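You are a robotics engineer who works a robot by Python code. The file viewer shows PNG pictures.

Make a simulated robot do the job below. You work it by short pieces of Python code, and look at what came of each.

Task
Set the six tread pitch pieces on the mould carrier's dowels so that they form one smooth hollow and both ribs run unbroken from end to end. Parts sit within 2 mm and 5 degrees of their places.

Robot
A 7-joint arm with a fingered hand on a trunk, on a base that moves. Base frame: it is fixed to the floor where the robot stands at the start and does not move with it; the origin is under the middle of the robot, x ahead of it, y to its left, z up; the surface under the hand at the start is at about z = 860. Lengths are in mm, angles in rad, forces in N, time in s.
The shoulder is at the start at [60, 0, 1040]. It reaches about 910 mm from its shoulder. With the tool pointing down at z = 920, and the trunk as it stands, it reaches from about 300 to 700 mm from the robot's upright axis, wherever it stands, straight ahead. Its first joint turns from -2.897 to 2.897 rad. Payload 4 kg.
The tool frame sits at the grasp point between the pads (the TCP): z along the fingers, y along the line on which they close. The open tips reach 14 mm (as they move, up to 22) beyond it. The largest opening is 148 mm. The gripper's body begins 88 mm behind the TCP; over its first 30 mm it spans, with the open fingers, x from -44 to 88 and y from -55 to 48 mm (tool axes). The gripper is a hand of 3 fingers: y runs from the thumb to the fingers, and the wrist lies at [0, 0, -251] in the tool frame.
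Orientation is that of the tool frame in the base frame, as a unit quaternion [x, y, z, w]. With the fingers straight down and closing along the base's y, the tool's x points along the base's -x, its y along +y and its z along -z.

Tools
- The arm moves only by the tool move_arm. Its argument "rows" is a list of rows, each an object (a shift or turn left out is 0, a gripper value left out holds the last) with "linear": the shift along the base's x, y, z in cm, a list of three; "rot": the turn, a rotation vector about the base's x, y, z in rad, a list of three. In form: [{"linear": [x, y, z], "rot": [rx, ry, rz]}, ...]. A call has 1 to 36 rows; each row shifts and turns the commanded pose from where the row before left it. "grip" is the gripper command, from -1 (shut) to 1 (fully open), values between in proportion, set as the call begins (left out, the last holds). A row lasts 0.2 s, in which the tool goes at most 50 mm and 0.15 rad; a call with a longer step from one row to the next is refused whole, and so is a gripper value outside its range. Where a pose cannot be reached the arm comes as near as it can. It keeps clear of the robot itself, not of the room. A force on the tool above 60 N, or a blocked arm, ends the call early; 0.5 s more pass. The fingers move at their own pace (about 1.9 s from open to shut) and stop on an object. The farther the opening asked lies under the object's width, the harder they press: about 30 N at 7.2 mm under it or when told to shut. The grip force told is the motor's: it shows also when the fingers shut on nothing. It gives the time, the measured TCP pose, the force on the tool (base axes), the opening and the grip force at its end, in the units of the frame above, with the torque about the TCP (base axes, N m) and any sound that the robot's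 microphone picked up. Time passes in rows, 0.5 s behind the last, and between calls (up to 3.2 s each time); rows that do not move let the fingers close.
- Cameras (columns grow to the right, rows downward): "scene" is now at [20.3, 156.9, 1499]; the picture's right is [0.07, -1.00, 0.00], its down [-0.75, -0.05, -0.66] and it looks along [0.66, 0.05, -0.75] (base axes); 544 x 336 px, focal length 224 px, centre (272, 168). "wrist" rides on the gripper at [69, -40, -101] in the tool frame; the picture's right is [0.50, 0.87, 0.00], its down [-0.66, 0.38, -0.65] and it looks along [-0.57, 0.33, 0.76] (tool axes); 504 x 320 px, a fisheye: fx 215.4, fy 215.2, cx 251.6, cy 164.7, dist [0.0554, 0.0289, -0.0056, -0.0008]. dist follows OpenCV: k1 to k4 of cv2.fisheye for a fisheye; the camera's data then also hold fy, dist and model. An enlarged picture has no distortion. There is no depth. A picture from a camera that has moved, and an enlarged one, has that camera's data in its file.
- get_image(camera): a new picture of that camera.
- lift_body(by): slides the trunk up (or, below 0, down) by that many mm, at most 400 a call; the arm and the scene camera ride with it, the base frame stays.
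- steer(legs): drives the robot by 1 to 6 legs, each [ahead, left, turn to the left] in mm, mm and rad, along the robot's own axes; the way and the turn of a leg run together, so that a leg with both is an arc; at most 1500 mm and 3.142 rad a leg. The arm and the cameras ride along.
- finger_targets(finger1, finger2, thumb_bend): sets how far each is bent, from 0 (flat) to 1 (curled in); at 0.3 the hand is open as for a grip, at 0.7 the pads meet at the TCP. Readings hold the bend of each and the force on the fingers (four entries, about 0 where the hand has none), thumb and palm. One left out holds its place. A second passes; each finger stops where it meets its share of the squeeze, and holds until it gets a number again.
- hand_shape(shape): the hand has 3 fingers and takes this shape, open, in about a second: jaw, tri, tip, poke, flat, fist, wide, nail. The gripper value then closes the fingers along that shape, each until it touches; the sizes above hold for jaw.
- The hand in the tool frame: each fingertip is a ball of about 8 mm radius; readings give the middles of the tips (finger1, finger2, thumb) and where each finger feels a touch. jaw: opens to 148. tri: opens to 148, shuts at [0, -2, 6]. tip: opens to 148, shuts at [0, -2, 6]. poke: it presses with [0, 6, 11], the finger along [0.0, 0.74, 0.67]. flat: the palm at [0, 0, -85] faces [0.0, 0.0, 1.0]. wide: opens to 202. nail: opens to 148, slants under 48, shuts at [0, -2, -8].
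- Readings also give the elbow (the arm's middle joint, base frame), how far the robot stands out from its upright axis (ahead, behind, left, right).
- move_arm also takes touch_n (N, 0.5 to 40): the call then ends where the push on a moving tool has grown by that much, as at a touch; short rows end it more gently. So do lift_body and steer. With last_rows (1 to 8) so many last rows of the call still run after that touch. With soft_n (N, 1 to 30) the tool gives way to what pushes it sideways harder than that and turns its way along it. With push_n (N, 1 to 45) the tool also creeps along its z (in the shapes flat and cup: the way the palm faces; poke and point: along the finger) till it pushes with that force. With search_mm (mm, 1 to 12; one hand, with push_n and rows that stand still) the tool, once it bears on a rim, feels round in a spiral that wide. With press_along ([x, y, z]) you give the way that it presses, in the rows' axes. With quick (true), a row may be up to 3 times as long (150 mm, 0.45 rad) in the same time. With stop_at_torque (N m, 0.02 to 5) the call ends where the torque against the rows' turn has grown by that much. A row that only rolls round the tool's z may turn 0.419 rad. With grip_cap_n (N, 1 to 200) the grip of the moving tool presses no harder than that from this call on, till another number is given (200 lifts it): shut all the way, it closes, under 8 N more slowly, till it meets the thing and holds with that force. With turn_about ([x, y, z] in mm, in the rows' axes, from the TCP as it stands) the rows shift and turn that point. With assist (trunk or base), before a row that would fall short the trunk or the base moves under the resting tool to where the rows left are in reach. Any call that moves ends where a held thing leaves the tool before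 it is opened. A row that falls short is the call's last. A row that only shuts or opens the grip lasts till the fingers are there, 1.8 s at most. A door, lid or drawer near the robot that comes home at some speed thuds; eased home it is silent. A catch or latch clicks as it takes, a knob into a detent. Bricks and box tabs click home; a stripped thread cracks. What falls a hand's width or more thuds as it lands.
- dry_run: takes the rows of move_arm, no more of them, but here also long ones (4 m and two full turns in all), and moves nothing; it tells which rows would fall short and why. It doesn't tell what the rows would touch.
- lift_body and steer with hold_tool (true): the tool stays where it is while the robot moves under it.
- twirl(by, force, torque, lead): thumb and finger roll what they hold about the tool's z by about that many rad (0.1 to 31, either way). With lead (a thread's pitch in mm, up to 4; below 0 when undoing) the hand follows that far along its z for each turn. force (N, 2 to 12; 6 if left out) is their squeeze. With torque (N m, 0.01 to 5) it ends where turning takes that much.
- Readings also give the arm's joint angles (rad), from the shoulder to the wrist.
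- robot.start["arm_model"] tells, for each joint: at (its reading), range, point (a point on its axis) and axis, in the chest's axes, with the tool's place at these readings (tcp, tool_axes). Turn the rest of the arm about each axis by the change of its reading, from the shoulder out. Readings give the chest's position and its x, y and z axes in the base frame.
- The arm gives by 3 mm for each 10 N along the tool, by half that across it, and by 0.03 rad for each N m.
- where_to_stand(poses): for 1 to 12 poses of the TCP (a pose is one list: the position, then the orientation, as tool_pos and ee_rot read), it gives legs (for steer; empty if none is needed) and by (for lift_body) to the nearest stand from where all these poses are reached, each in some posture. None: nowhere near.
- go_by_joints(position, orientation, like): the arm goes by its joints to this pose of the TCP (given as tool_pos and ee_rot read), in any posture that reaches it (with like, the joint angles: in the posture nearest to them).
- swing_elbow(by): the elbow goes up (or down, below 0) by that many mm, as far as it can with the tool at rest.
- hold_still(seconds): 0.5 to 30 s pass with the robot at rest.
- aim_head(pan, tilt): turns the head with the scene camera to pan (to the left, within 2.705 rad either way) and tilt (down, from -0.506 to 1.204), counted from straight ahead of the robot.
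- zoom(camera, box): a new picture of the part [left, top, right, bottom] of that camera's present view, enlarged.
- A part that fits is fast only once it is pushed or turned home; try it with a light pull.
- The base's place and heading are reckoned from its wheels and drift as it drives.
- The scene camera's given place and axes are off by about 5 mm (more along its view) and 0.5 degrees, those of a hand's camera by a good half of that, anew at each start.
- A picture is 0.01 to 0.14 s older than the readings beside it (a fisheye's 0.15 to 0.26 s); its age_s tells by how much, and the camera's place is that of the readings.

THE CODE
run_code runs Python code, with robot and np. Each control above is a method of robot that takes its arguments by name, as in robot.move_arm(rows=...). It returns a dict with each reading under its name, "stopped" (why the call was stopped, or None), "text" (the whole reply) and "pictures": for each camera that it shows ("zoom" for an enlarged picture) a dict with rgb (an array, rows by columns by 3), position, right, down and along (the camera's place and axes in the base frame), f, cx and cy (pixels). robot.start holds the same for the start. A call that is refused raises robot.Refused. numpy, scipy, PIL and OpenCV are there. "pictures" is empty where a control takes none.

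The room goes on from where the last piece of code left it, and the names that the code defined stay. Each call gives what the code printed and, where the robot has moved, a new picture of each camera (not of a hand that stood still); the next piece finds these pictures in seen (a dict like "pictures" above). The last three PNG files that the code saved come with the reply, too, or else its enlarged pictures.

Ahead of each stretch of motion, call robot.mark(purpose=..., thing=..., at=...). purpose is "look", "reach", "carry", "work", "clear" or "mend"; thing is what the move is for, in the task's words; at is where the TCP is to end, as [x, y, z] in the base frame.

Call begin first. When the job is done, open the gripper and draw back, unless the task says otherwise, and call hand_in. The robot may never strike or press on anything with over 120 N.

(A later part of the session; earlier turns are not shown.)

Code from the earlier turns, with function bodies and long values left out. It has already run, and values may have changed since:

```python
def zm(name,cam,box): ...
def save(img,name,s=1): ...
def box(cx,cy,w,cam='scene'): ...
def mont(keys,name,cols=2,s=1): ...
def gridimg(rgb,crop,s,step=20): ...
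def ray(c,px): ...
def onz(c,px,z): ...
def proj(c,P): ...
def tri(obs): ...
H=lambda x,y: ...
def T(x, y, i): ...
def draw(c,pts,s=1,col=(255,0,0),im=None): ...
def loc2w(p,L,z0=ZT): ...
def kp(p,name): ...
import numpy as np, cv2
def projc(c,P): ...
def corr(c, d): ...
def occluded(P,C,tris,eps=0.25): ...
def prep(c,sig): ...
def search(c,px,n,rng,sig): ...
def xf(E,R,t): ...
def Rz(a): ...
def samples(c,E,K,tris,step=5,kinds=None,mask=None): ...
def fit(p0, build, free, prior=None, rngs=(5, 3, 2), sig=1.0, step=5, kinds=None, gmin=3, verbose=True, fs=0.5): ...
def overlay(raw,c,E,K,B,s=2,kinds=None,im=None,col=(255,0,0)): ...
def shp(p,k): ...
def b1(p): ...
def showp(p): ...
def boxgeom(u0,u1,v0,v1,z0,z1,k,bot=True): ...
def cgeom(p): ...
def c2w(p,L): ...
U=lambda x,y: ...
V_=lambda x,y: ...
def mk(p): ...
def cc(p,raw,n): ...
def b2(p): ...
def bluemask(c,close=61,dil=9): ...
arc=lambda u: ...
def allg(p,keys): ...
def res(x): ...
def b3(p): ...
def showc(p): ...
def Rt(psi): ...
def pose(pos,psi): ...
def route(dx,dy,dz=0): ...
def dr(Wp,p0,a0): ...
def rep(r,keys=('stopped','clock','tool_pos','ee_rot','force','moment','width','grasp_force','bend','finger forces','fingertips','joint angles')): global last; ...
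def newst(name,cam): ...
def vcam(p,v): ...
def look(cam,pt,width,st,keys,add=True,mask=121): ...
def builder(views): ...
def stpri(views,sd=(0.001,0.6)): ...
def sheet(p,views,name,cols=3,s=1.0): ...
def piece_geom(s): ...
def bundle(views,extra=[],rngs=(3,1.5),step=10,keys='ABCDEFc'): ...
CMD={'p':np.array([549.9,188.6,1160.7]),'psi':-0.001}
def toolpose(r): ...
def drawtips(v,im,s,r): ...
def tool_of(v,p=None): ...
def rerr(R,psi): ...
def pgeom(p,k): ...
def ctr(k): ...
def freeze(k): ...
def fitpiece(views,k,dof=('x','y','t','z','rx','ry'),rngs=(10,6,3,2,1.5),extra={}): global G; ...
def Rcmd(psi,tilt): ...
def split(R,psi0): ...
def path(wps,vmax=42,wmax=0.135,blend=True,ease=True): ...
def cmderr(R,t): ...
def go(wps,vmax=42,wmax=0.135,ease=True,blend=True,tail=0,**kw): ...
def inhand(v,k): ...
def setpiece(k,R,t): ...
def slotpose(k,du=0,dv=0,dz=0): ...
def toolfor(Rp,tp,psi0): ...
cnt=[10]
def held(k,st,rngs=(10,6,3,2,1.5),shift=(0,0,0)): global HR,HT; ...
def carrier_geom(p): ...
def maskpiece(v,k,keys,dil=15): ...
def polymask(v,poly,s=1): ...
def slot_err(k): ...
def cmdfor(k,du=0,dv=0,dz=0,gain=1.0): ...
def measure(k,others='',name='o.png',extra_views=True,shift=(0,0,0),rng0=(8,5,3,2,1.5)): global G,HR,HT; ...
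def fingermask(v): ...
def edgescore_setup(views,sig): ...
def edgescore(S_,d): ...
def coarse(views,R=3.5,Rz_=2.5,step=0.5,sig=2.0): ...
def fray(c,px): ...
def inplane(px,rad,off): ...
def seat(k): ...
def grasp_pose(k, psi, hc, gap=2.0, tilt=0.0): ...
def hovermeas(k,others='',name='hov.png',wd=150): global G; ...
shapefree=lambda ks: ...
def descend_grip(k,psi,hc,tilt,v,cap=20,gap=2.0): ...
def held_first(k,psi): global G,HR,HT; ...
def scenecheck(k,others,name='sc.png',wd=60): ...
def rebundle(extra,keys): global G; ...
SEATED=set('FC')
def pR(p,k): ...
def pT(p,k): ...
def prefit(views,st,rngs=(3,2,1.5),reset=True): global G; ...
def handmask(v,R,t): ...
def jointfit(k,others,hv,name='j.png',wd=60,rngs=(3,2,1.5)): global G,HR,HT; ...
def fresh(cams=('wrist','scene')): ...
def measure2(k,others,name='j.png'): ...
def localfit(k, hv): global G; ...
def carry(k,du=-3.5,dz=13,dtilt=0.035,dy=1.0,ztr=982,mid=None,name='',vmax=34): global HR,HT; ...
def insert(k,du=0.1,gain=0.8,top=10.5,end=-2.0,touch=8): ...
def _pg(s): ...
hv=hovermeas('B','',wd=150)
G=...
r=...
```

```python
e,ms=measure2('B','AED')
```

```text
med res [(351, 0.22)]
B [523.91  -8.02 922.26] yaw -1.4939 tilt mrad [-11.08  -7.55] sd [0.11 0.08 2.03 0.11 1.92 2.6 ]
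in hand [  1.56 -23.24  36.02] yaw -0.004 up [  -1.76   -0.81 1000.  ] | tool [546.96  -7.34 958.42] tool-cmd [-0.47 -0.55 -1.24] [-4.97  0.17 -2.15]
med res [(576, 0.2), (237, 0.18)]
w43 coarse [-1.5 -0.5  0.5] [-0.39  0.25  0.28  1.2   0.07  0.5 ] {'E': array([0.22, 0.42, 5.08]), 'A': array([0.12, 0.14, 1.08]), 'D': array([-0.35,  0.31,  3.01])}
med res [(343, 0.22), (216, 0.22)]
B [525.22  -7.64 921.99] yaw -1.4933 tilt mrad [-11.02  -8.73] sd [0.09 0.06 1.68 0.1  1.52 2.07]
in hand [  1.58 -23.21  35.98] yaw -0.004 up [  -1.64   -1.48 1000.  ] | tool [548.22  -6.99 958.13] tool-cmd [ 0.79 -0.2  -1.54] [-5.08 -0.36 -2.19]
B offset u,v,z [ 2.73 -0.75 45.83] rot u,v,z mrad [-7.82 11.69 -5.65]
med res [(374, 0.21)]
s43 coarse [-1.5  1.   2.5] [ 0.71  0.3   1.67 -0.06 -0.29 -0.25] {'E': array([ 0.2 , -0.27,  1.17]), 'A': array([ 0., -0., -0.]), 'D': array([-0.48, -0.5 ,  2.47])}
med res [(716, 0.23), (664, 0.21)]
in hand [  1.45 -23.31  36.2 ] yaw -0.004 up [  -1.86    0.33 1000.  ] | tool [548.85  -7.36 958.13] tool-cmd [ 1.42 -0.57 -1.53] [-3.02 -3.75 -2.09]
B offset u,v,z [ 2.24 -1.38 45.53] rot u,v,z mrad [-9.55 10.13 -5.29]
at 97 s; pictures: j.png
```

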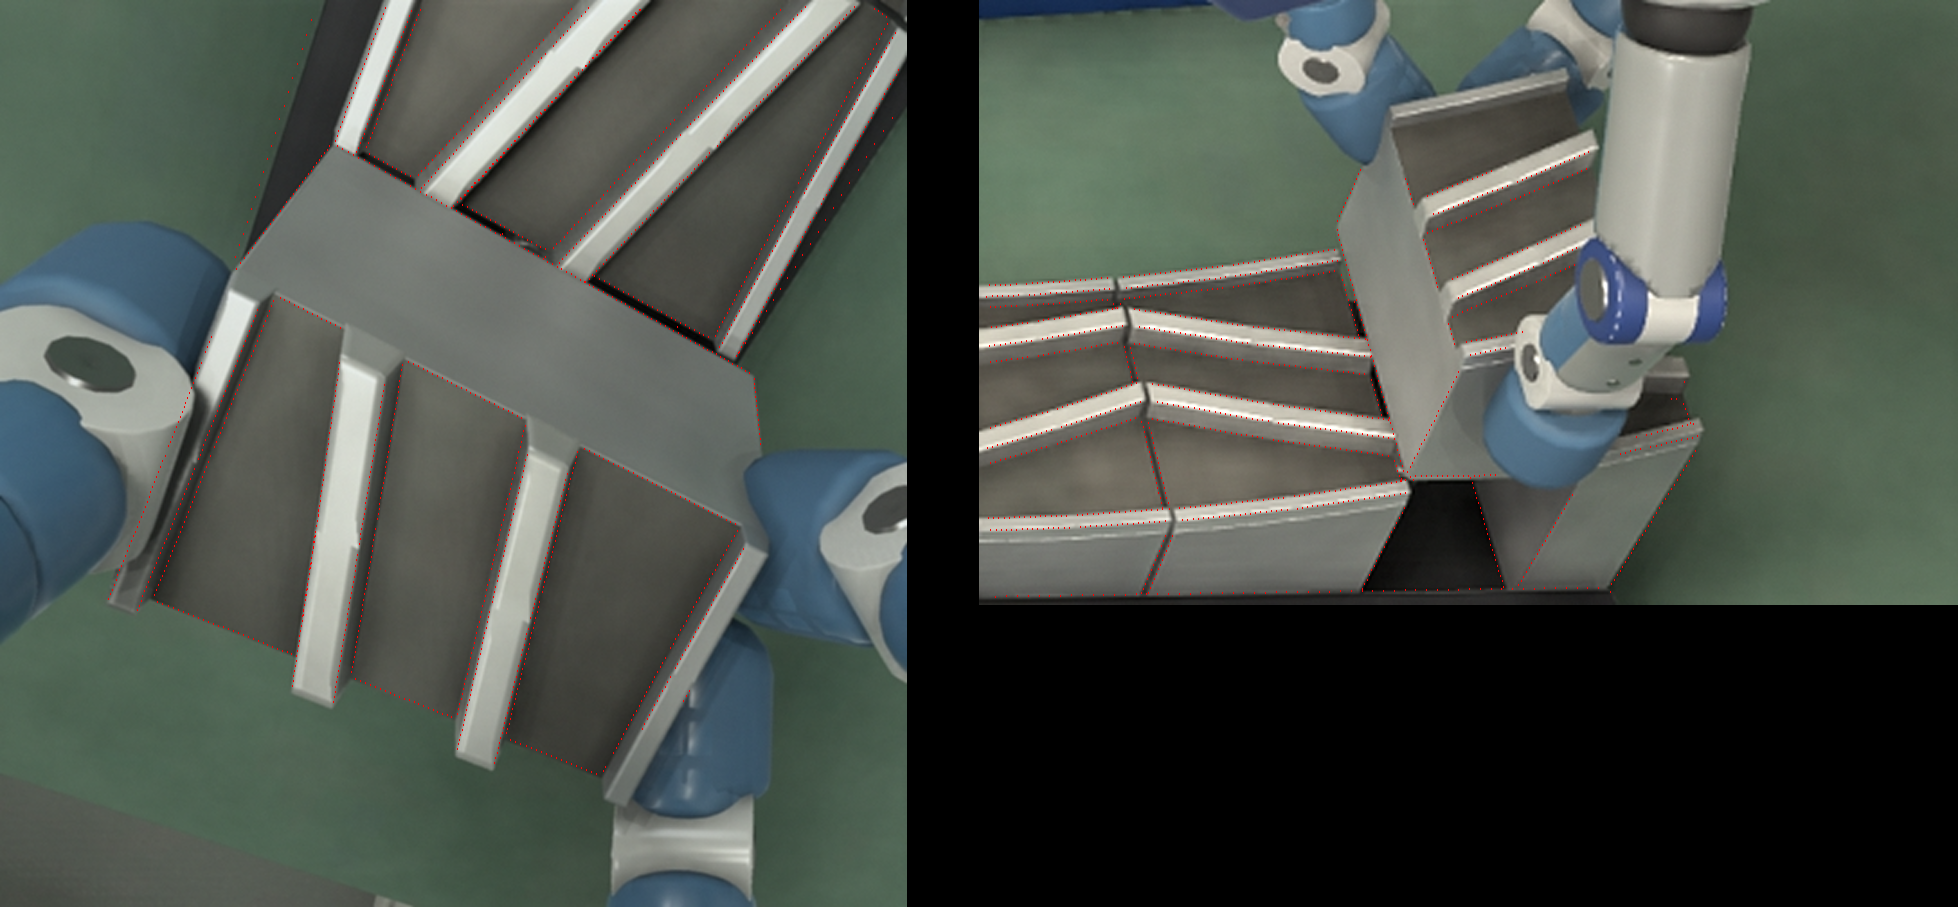

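```python
Rp,tp=pR(G,'B'),pT(G,'B'); setpiece('B',Rp,tp+Rz(G['ct'])@np.array([0.3,0.5,0]))
w=cmdfor('B',du=-0.3,dz=44.5,gain=0.9); print(w)
r=go([w],vmax=1.6,wmax=0.01,ease=False,touch_n=8,tail=3)
```

```text
(array([547.15,  -9.9 , 958.44]), np.float64(-1.4825388880882664), array([-0.,  0.,  0.]))
stopped: None | clock: 97.9 | tool_pos: [548.1, -10.6, 957.8] | ee_rot: [0.674, 0.738, -0.001, 0.001] | force: [0.2, 0.6, -3.1] | moment: [0.01, -0.03, -0.01] | width: 51.6 | grasp_force: 20.6 | bend: [0.67, 0.67, 0.51] | finger forces: [9.9, 10.4, 0.0, 0.1, 20.6, 0.1] | fingertips: [[8.6, 10.1, 7.5], [-10.4, 9.7, 6.6], [0.1, -55.1, 8.3]] | joint angles: [0.257, 0.199, 0.058, 1.976, -0.016, 0.967, -0.279]
   mean force : [-0.44, 0.94, -1.99]
   touch : [[8.4, 4.4, 6.8], [-9.4, 4.7, 6.0], [-0.4, -50.3, 4.1]]
   joints allow a turn about the tool's z of : [3.316, -2.793]
rows 6 cmd {'p': array([547.15,  -9.9 , 958.44]), 'psi': np.float64(-1.4825388880882664), 'tilt': array([-0.,  0.,  0.])} meas-cmd [ 0.95 -0.7  -0.64] [-6.8  -2.67  2.34]
at 98 s; pictures: scene, wrist
```

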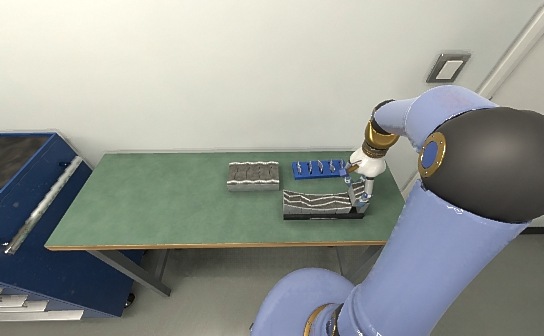

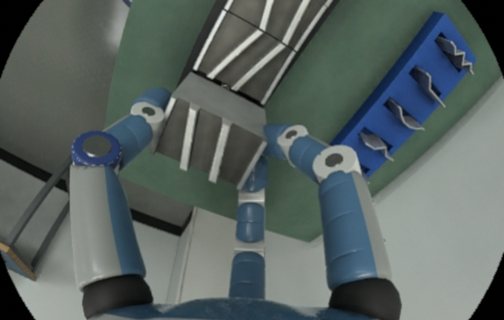

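```python
e,ms=measure('B','AED'); print({k:round(G['D'+k],3) for k in ('du','dv','dt')})
a=look('scene',c2w(G,[-88,27,G['hb']+42]),22,'s%d'%cnt[0],'cDB',add=False,mask=0); save(a['raw']['rgb'],'z.png',2)
```

```text
med res [(349, 0.2)]
B [524.75 -10.85 922.72] yaw -1.4877 tilt mrad [7.37 0.91] sd [0.11 0.07 2.04 0.11 1.81 2.68]
in hand [  1.89 -23.21  36.  ] yaw -0.006 up [  8.06  -1.58 999.97] | tool [548.1  -10.64 958.67] tool-cmd [ 0.96 -0.74  0.23] [-4.77 -0.77  0.5 ]
med res [(580, 0.18), (240, 0.21)]
w44 coarse [-1.   0.   2.5] [-0.82  0.38  0.81  0.23 -1.18  0.94] {'E': array([0.17, 0.37, 4.84]), 'A': array([0.1 , 0.08, 0.89]), 'D': array([-0.26,  0.23,  2.76])}
med res [(345, 0.19), (214, 0.17)]
B [524.94 -10.5  921.32] yaw -1.4875 tilt mrad [ 7.   -1.03] sd [0.09 0.06 1.66 0.1  1.43 2.11]
in hand [  1.91 -23.18  35.95] yaw -0.005 up [  7.82  -2.36 999.97] | tool [548.23 -10.32 957.26] tool-cmd [ 1.08 -0.42 -1.18] [-4.97 -1.92  0.14]
B offset u,v,z [-0.1  -0.24 45.16] rot u,v,z mrad [-1.61 -6.89  0.14]
{'du': np.float64(-0.256), 'dv': np.float64(0.233), 'dt': np.float64(0.003)}
at 98 s; pictures: o.png, z.png
```

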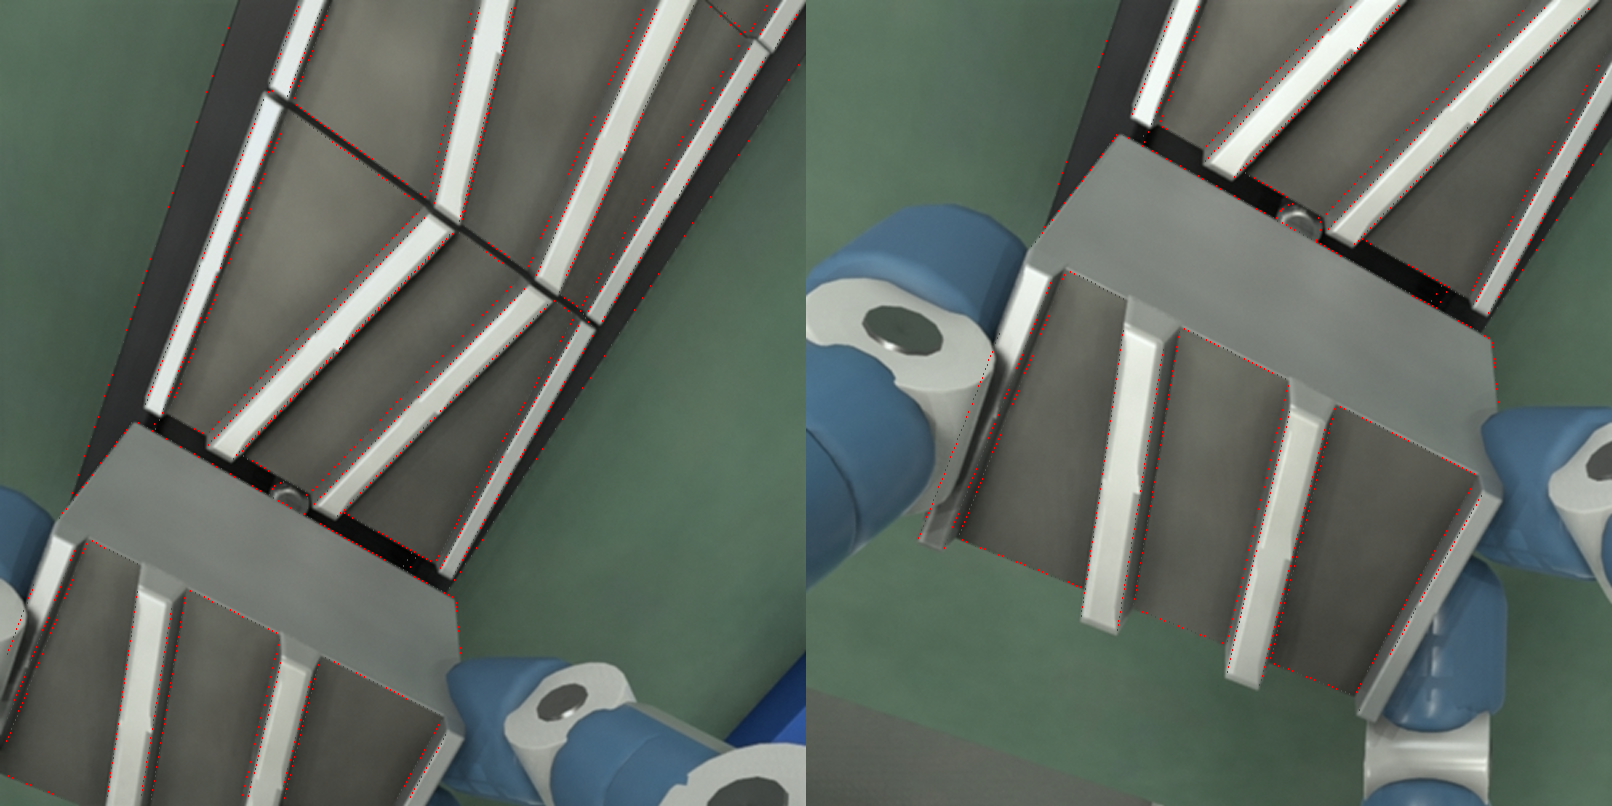

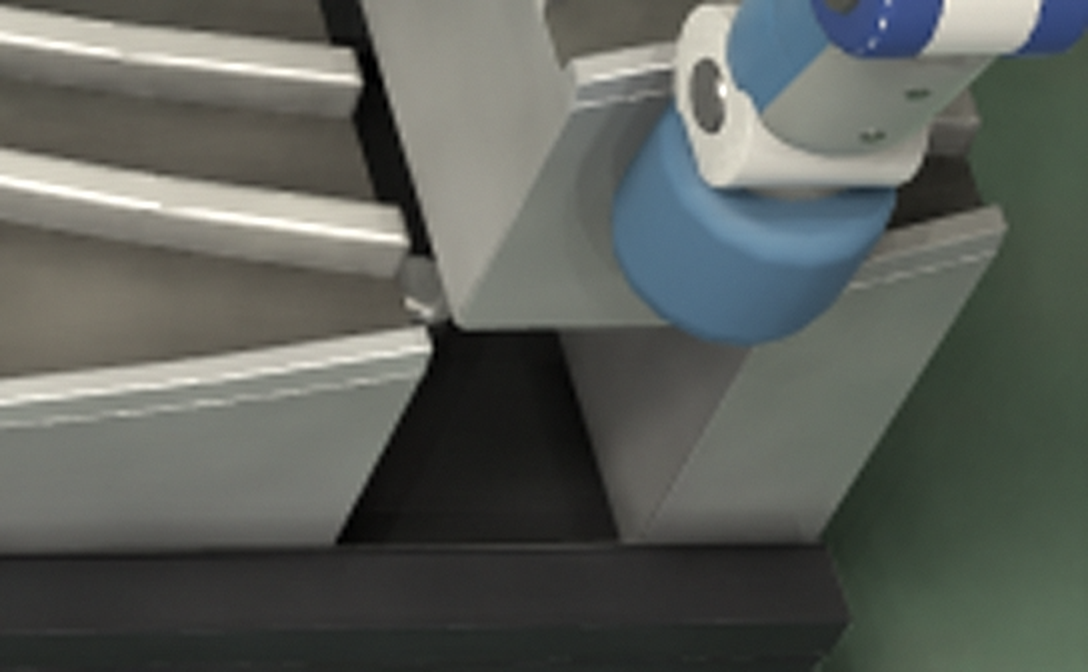

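```python
w1=cmdfor('B',du=-0.35,dz=43.5,gain=0.4); w2=cmdfor('B',du=-0.3,dz=11,gain=0.4)
r=go([w1,w2],vmax=3.0,wmax=0.01,blend=False,ease=False,touch_n=7,tail=3)
```

```text
stopped: None | clock: 101.1 | tool_pos: [546.8, -9.5, 925.8] | ee_rot: [0.676, 0.737, -0.001, 0.0] | force: [0.1, 4.3, -0.9] | moment: [0.01, -0.01, -0.14] | width: 51.5 | grasp_force: 20.0 | bend: [0.66, 0.67, 0.51] | finger forces: [10.7, 9.3, 0.0, 0.0, 19.8, 0.0] | fingertips: [[9.5, 11.9, 7.1], [-8.4, 9.9, 6.4], [0.1, -55.1, 8.3]] | joint angles: [0.253, 0.251, 0.054, 2.021, -0.019, 0.871, -0.276]
   mean force : [-0.23, 3.4, -1.42]
   touch : [[10.7, 4.9, 7.2], [-10.8, 5.8, 15.0], [0.2, -49.8, 6.1]]
   joints allow a turn about the tool's z of : [3.491, -3.665]
rows 15 cmd {'p': array([546.94, -10.02, 924.27]), 'psi': np.float64(-1.4826000932201284), 'tilt': array([-0.,  0.,  0.])} meas-cmd [-0.14  0.52  1.53] [-2.65 -1.6  -1.91]
at 101 s; pictures: scene, wrist
```

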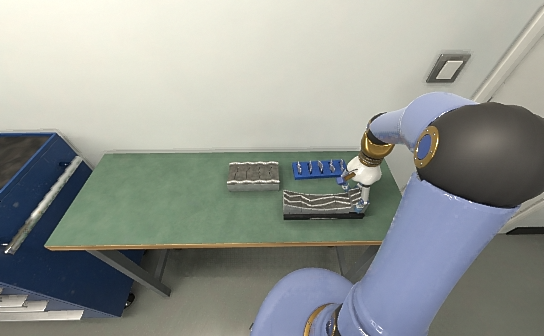

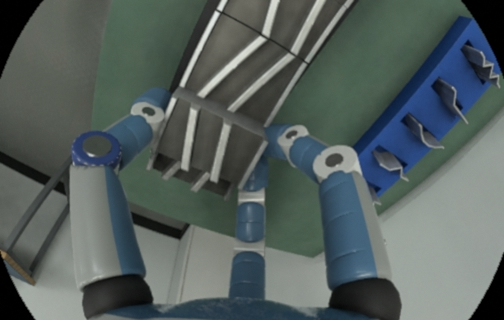

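```python
e,ms=measure2('B','AED')
```

```text
med res [(323, 0.24)]
B [524.54 -10.46 888.95] yaw -1.4899 tilt mrad [0.21 9.18] sd [0.18 0.22 2.58 0.11 4.62 4.12]
in hand [  2.17 -23.2   35.92] yaw -0.005 up [  3.99   7.18 999.97] | tool [547.9  -10.53 924.83] tool-cmd [ 0.96 -0.51  0.56] [-4.33 -1.27 -2.64]
med res [(551, 0.15), (262, 0.16)]
w45 coarse [ 0.   0.  -0.5] [ 0.66  0.28  2.11 -0.08  0.04  0.24] {'E': array([0.37, 0.37, 4.82]), 'A': array([ 0., -0., -0.]), 'D': array([-0.4 ,  0.33,  1.39])}
med res [(318, 0.23), (199, 0.22)]
B [524.67 -10.43 888.73] yaw -1.4903 tilt mrad [2.86 7.15] sd [0.15 0.16 2.12 0.09 3.46 3.35]
in hand [  2.22 -23.15  35.91] yaw -0.004 up [  5.08   5.98 999.97] | tool [547.95 -10.64 924.62] tool-cmd [ 1.   -0.62  0.35] [-2.88 -2.2  -4.05]
B offset u,v,z [-0.    0.03 12.57] rot u,v,z mrad [ 6.89 -3.44 -2.67]
med res [(426, 0.2)]
s45 coarse [-1.   0.5  1.5] [-0.51  0.46  0.63 -0.01 -0.95 -0.04] {'E': array([ 0.11, -0.04,  2.56]), 'A': array([ 0.02, -0.21,  1.05]), 'D': array([-0.62, -0.32,  3.11])}
med res [(766, 0.27), (739, 0.21)]
in hand [  2.22 -23.24  35.91] yaw -0.005 up [  5.74   7.75 999.95] | tool [547.77 -10.05 925.12] tool-cmd [ 0.82 -0.03  0.85] [-3.62 -3.26 -3.02]
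B offset u,v,z [ 0.55  0.22 13.04] rot u,v,z mrad [ 7.67 -3.26 -2.89]
at 101 s; pictures: j.png
```

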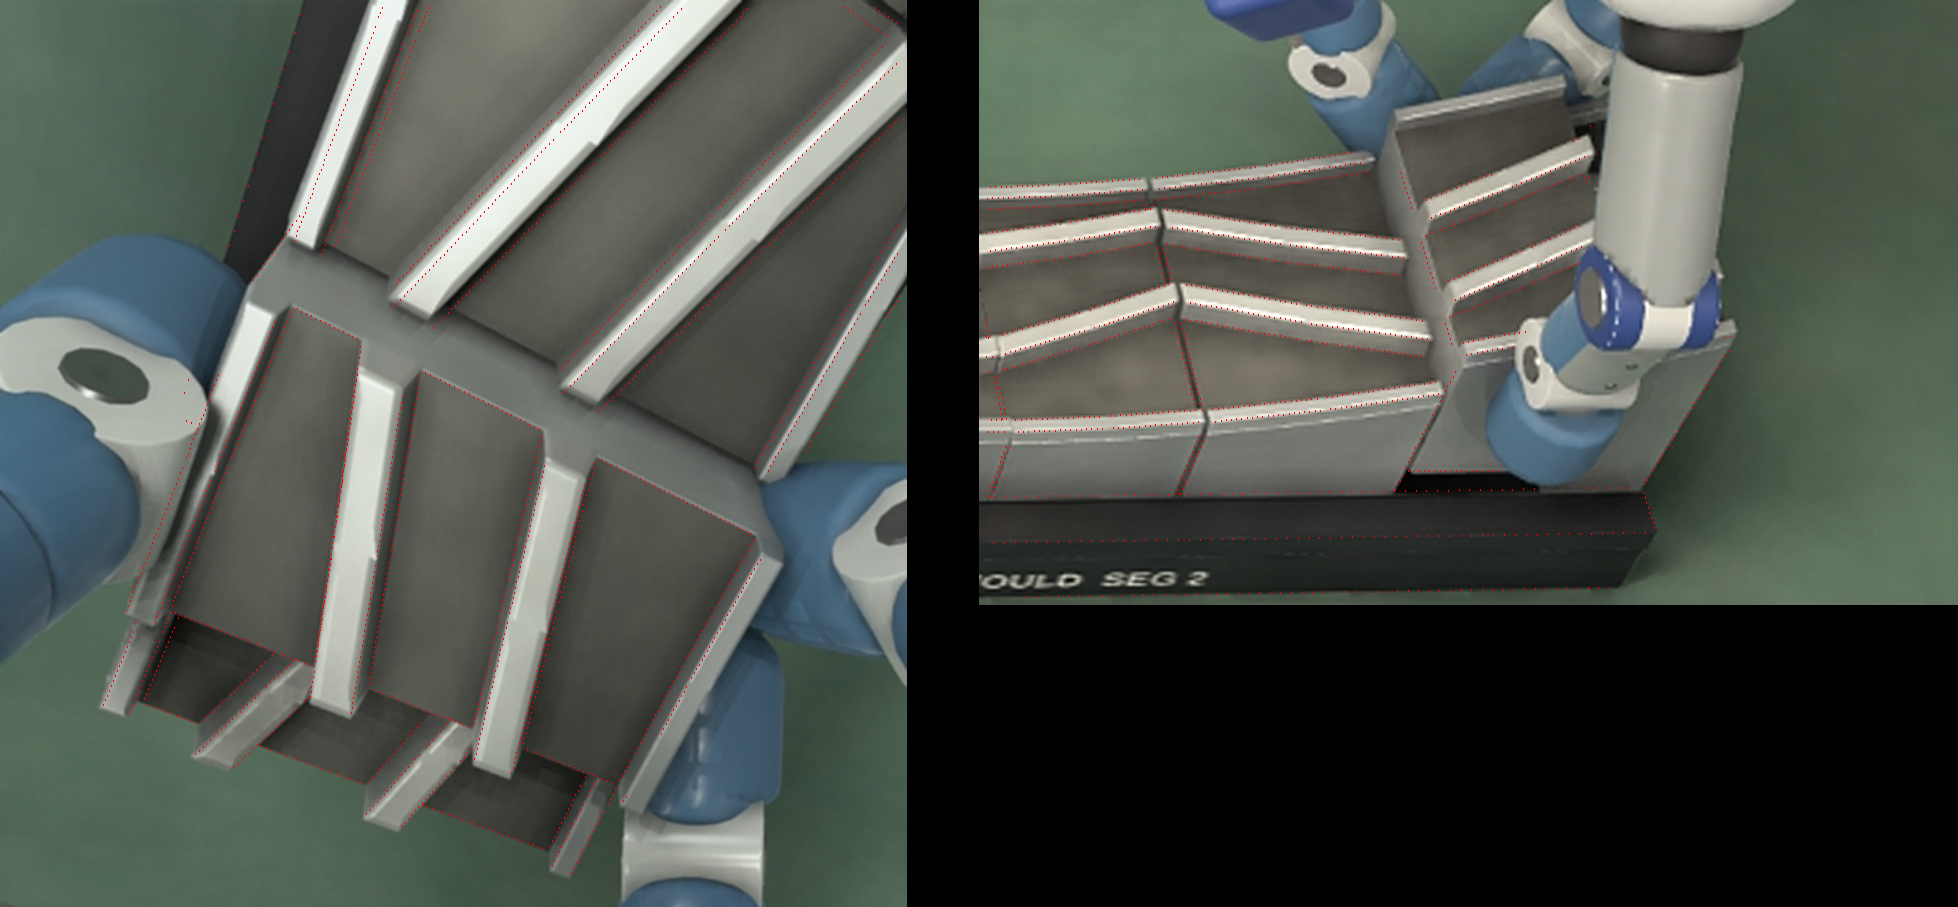

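```python
r=go([(CMD['p']+[0,0.6,-2],CMD['psi']),(CMD['p']+[0,0.6,-14.5],CMD['psi'])],vmax=2.1,blend=False,ease=False,touch_n=8,tail=3)
```

```text
stopped: None | clock: 103.3 | tool_pos: [546.8, -9.1, 913.2] | ee_rot: [0.675, 0.738, -0.001, 0.001] | force: [-0.8, -0.5, 5.4] | moment: [-0.03, -0.03, -0.01] | width: 51.5 | grasp_force: 21.3 | bend: [0.67, 0.68, 0.51] | finger forces: [10.3, 10.2, 0.0, 0.1, 20.8, 0.0] | fingertips: [[8.8, 11.0, 6.7], [-8.4, 9.9, 6.4], [0.1, -55.1, 8.3]] | joint angles: [0.298, 0.276, 0.112, 2.037, -0.045, 0.831, -0.251]
   mean force : [-0.41, -0.18, 5.04]
   touch : [[9.1, 4.9, 7.2], [-8.6, 4.8, 15.2], [0.1, -51.2, 6.4]]
   joints allow a turn about the tool's z of : [4.189, -3.665]
rows 10 cmd {'p': array([546.94,  -9.42, 909.77]), 'psi': np.float64(-1.4826000932201284), 'tilt': array([-0.,  0.,  0.])} meas-cmd [-0.14  0.32  3.43] [-4.   -3.08  0.92]
at 103 s; pictures: scene, wrist
```

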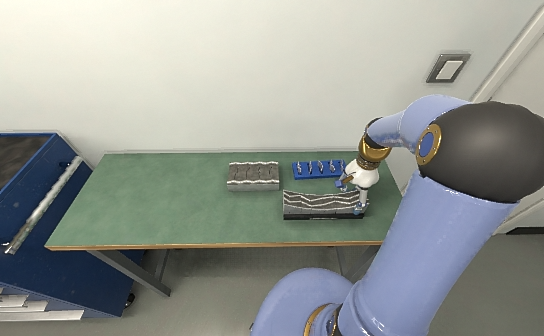

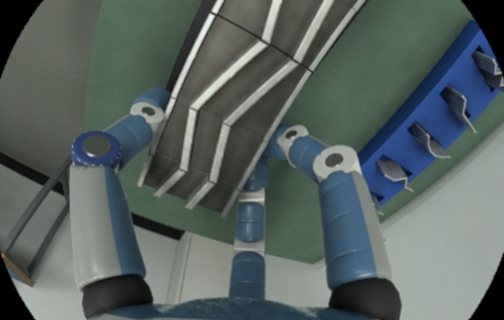

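```python
e,ms=measure2('B','AED')
```

```text
med res [(323, 0.35)]
B [524.74 -10.59 876.86] yaw -1.4815 tilt mrad [-21.22   0.19] sd [0.16 0.23 2.52 0.12 5.22 3.66]
in hand [  0.95 -23.24  35.5 ] yaw -0.001 up [-18.56   1.57 999.83] | tool [547.97  -9.34 912.36] tool-cmd [1.03 0.08 2.59] [-3.75 -2.64  2.42]
med res [(533, 0.25), (321, 0.34)]
w46 coarse [-1.   0.5  0.5] [-0.62  2.36  3.67 -0.37 -0.12  0.75] {'E': array([0.19, 0.48, 5.31]), 'A': array([-0.,  0., -0.]), 'D': array([-0.07,  0.28,  0.63])}
med res [(321, 0.33), (192, 0.25)]
B [525.24 -11.13 876.19] yaw -1.4799 tilt mrad [-25.86  -6.93] sd [0.13 0.16 2.19 0.1  3.78 3.01]
in hand [  0.7  -23.12  35.49] yaw 0.002 up [-25.38  -1.2  999.68] | tool [548.21  -9.74 911.76] tool-cmd [ 1.26 -0.33  1.99] [-1.86 -6.43  1.2 ]
B offset u,v,z [-0.75 -0.48  0.02] rot u,v,z mrad [-4.66 26.37  7.77]
med res [(410, 0.18)]
s46 coarse [-1.   0.5  1.5] [ 0.18  0.59  1.36  0.16 -0.51  0.44] {'E': array([0.11, 0.06, 1.28]), 'A': array([-0.02, -0.23,  1.84]), 'D': array([-0.59, -0.22,  4.08])}
med res [(971, 0.35), (741, 0.19)]
in hand [  0.79 -23.21  35.48] yaw -0.001 up [-22.9    0.38 999.74] | tool [548.61 -10.12 911.51] tool-cmd [ 1.67 -0.7   1.74] [-2.57 -5.28 -3.98]
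B offset u,v,z [-0.96 -0.73 -0.19] rot u,v,z mrad [-1.85 24.48 -0.34]
at 103 s; pictures: j.png
```

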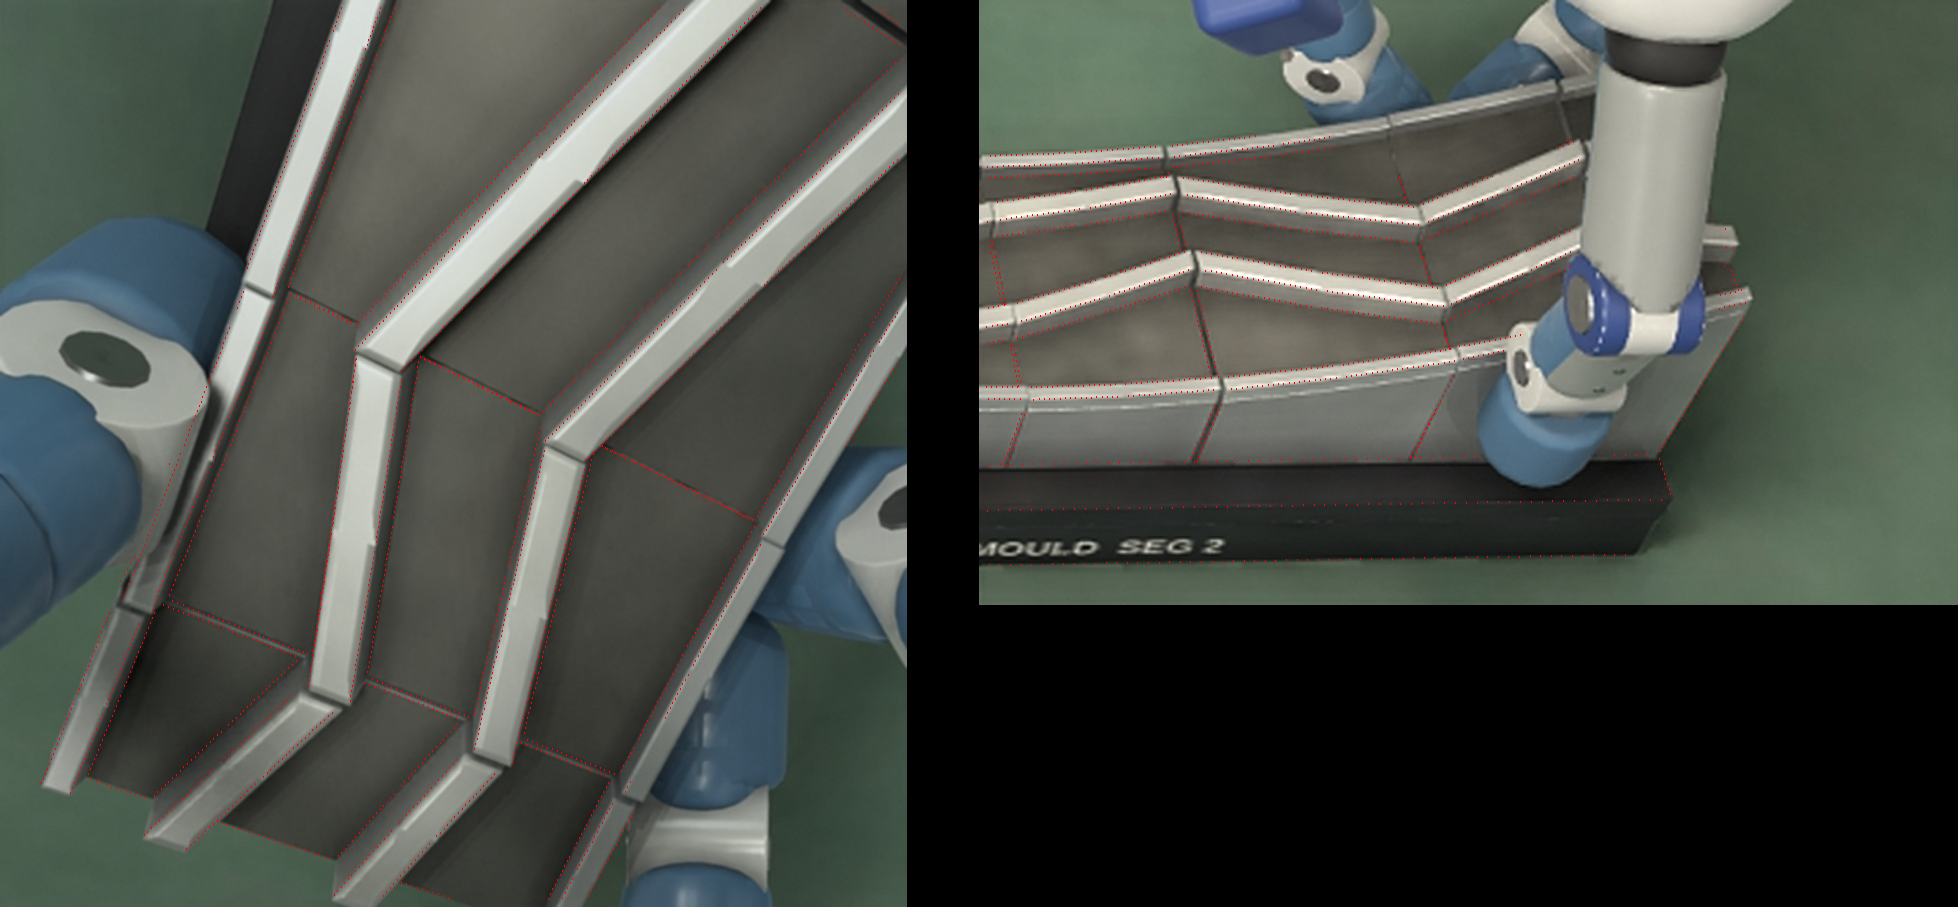

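```python
end=CMD['p']+[-15,-25,150]
robot.mark(purpose='clear',thing='sixth tread pitch piece and the mould carrier',at=[float(x) for x in end])
r=robot.finger_targets(finger1=0.3,finger2=0.3,thumb_bend=0.3); rep(r)
if max(r['finger forces'])<1:
    r=go([(CMD['p']+[2,0,60],CMD['psi']),(end,CMD['psi'])],vmax=30,grip=1,tail=3)
```

```text
stopped: None | clock: 104.6 | tool_pos: [547.9, -9.8, 909.7] | ee_rot: [0.675, 0.738, -0.001, 0.0] | force: [-0.7, 0.2, 0.5] | moment: [0.01, 0.01, 0.0] | width: 105.3 | grasp_force: 0.1 | bend: [0.42, 0.43, 0.32] | finger forces: [0.0, 0.0, 0.1, 0.1, 0.1, 0.0] | fingertips: [[49.5, 29.4, 11.8], [-47.9, 27.6, 10.7], [0.3, -79.6, 7.5]] | joint angles: [0.298, 0.281, 0.112, 2.039, -0.045, 0.824, -0.251]
   mean force : [0.05, 0.06, 0.89]
stopped: None | clock: 106.9 | tool_pos: [534.5, -34.6, 1058.7] | ee_rot: [0.675, 0.738, -0.001, 0.0] | force: [0.1, -0.2, 0.2] | moment: [-0.03, -0.01, 0.01] | width: 146.7 | grasp_force: 0.1 | bend: [0.3, 0.3, 0.3] | finger forces: [0.0, 0.0, 0.1, 0.0, 0.0, 0.0] | fingertips: [[70.3, 40.9, 6.6], [-71.1, 40.7, 6.3], [0.1, -81.8, 5.9]] | joint angles: [0.349, 0.08, 0.079, 1.796, -0.009, 1.265, -0.358]
   mean force : [0.02, 0.2, 0.15]
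   joints allow a turn about the tool's z of : [3.316, -2.618]
rows 10 cmd {'p': array([ 531.94,  -34.42, 1059.77]), 'psi': np.float64(-1.4826000932201284), 'tilt': array([-0.,  0.,  0.])} meas-cmd [ 2.56 -0.18 -1.07] [-2.65 -1.6   0.92]
at 107 s; pictures: scene, wrist
```

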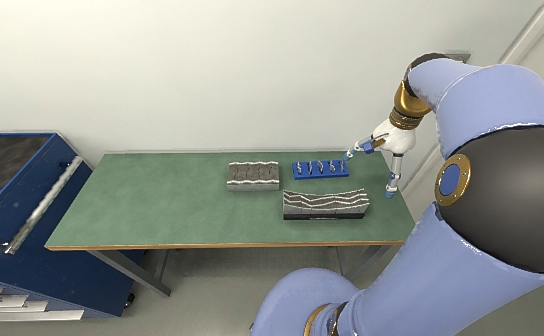

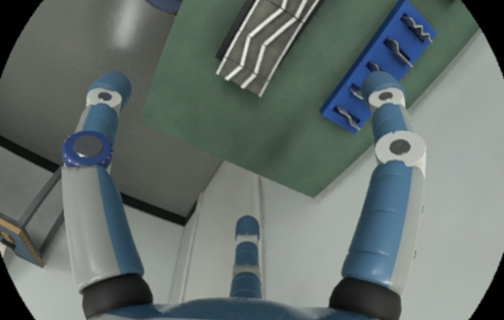

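```python
SEATED.add('B'); sw,ss=fresh()
ALL='cFCAEDB'
s1=look('scene',c2w(G,[0,0,40]),100,ss,ALL,add=False,mask=0)
sa=look('scene',c2w(G,[62,0,40]),55,ss,ALL,add=False,mask=0); sb=look('scene',c2w(G,[-62,0,40]),55,ss,ALL,add=False,mask=0)
wa=look('wrist',c2w(G,[-45,0,45]),130,sw,ALL,add=False,mask=41)
prefit([sa,sb],ss)
# every piece free in all six directions, from the scene views
S0=set(SEATED); G1=dict(G)
for k in S0:
    R_,t_=pR(G,k),pT(G,k); setpiece(k,R_,t_)
SEATED.clear()
pri={k+n:(G[k+n],2 if n in 'xyz' else 0.03) for k in S0 for n in ('x','y','t','z','rx','ry')}
G=fit(G,builder([sa,sb]),list(pri),prior=pri,rngs=(2,1.5),step=5)
for k in 'FCAEDB': slot_err(k)
save(s1['raw']['rgb'],'f1.png',2.5); save(np.hstack([sa['raw']['rgb'],sb['raw']['rgb']]),'f2.png',1.7); save(wa['raw']['rgb'],'f3.png',1.8)
```

```text
med res [(827, 0.23), (849, 0.21)]
s47 coarse [-0.5  0.   0.5] [ 3.2   1.89  0.62 -1.21  2.2   1.32] {'B': array([0.19, 0.1 , 4.19]), 'E': array([0.58, 0.28, 1.87]), 'F': array([ 0.28, -0.42,  6.79]), 'C': array([-0.13, -0.14, -1.67]), 'A': array([ 0.48, -0.04,  1.44]), 'D': array([-0.13,  0.  ,  2.95])}
med res [(1318, 0.21), (1339, 0.19)]
F offset u,v,z [ 0.31 -0.97 -0.56] rot u,v,z mrad [-3.88 -1.67 10.  ]
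C offset u,v,z [ 0.02 -0.72 -0.74] rot u,v,z mrad [ -4.27 -11.85   3.03]
A offset u,v,z [ 0.24 -0.36 -0.4 ] rot u,v,z mrad [-2.61  9.05 -3.29]
E offset u,v,z [ 0.56 -0.76 -1.46] rot u,v,z mrad [ -4.17 -14.56  11.31]
D offset u,v,z [-0.58  0.32  0.54] rot u,v,z mrad [-0.72 16.53 -5.08]
B offset u,v,z [0.06 0.72 0.65] rot u,v,z mrad [ 2.58 13.83 -0.41]
at 107 s; pictures: f1.png, f2.png, f3.png
```

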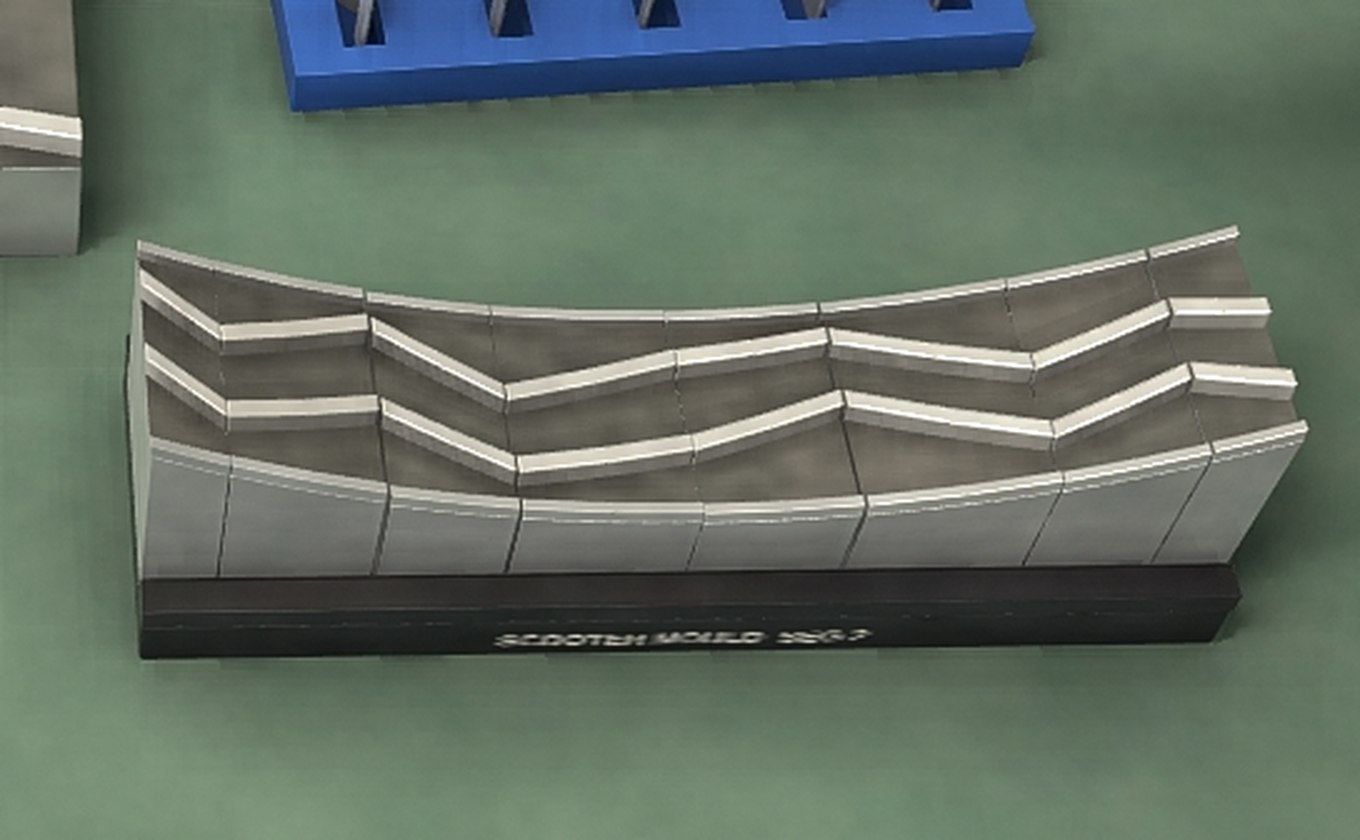

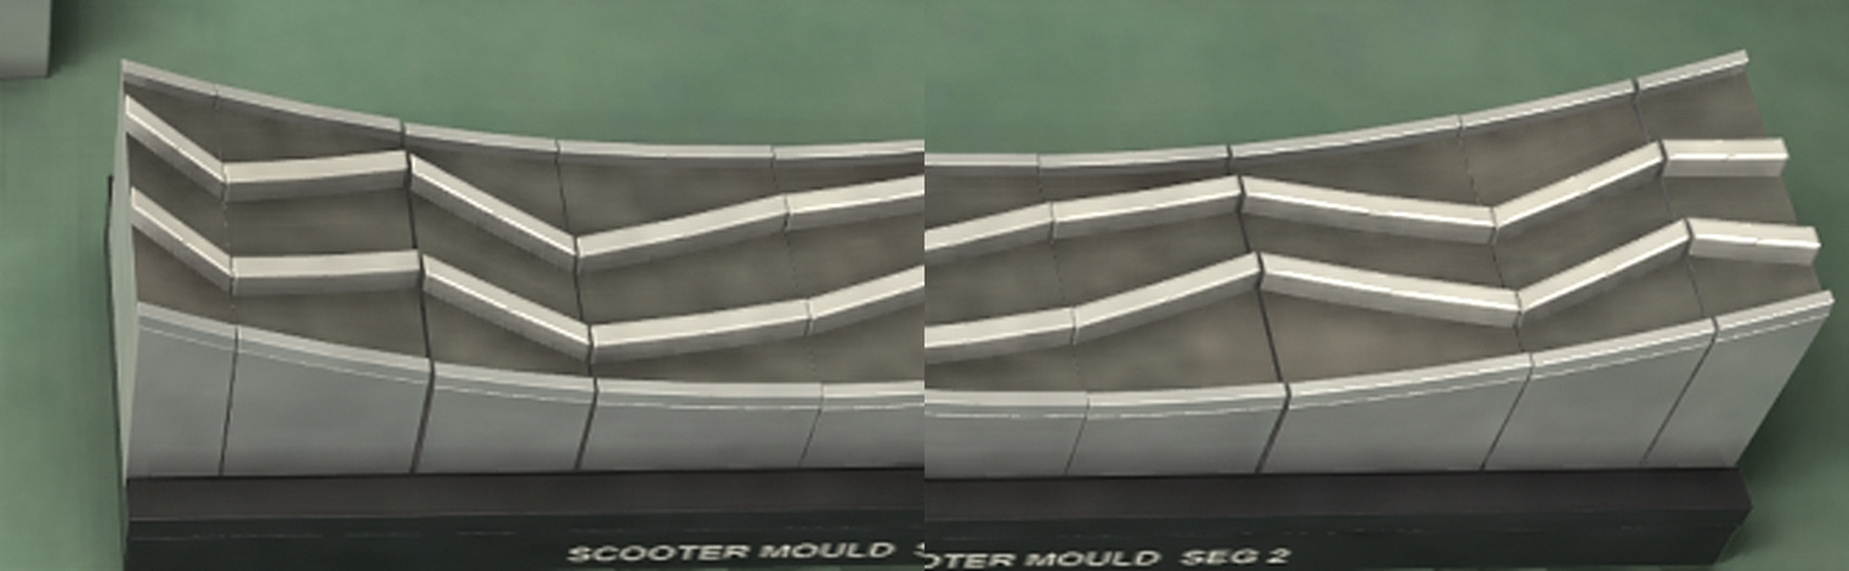

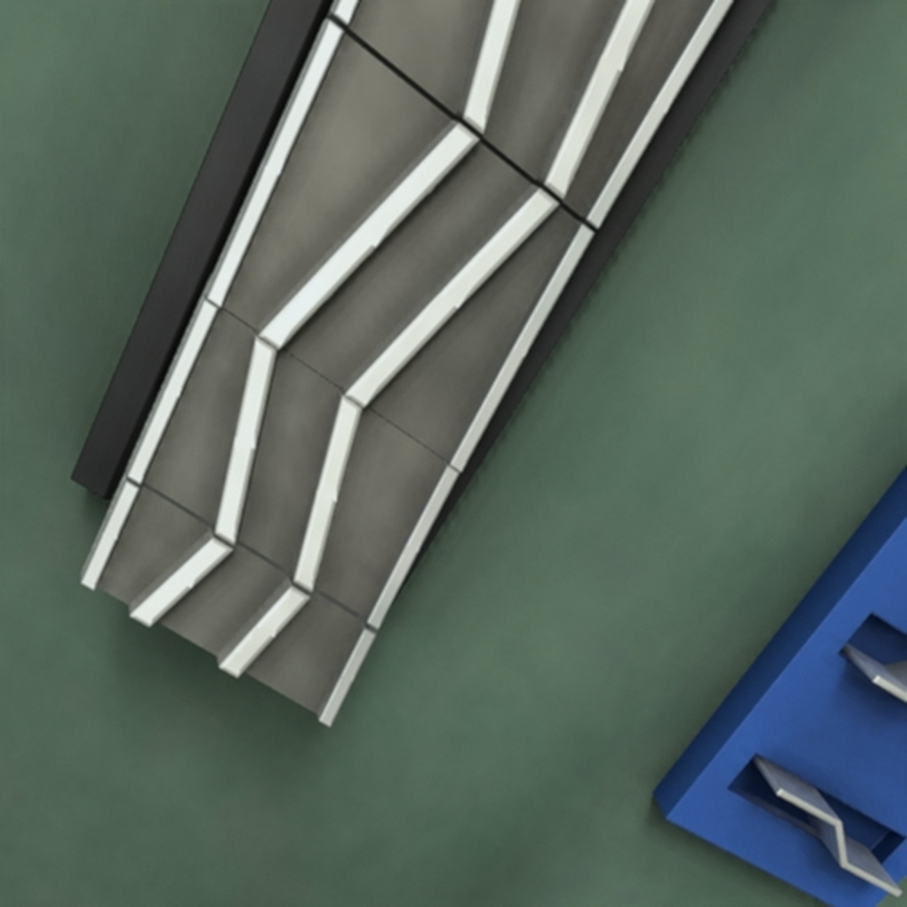

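Request:
hand_in()

```text
Handed in.
```

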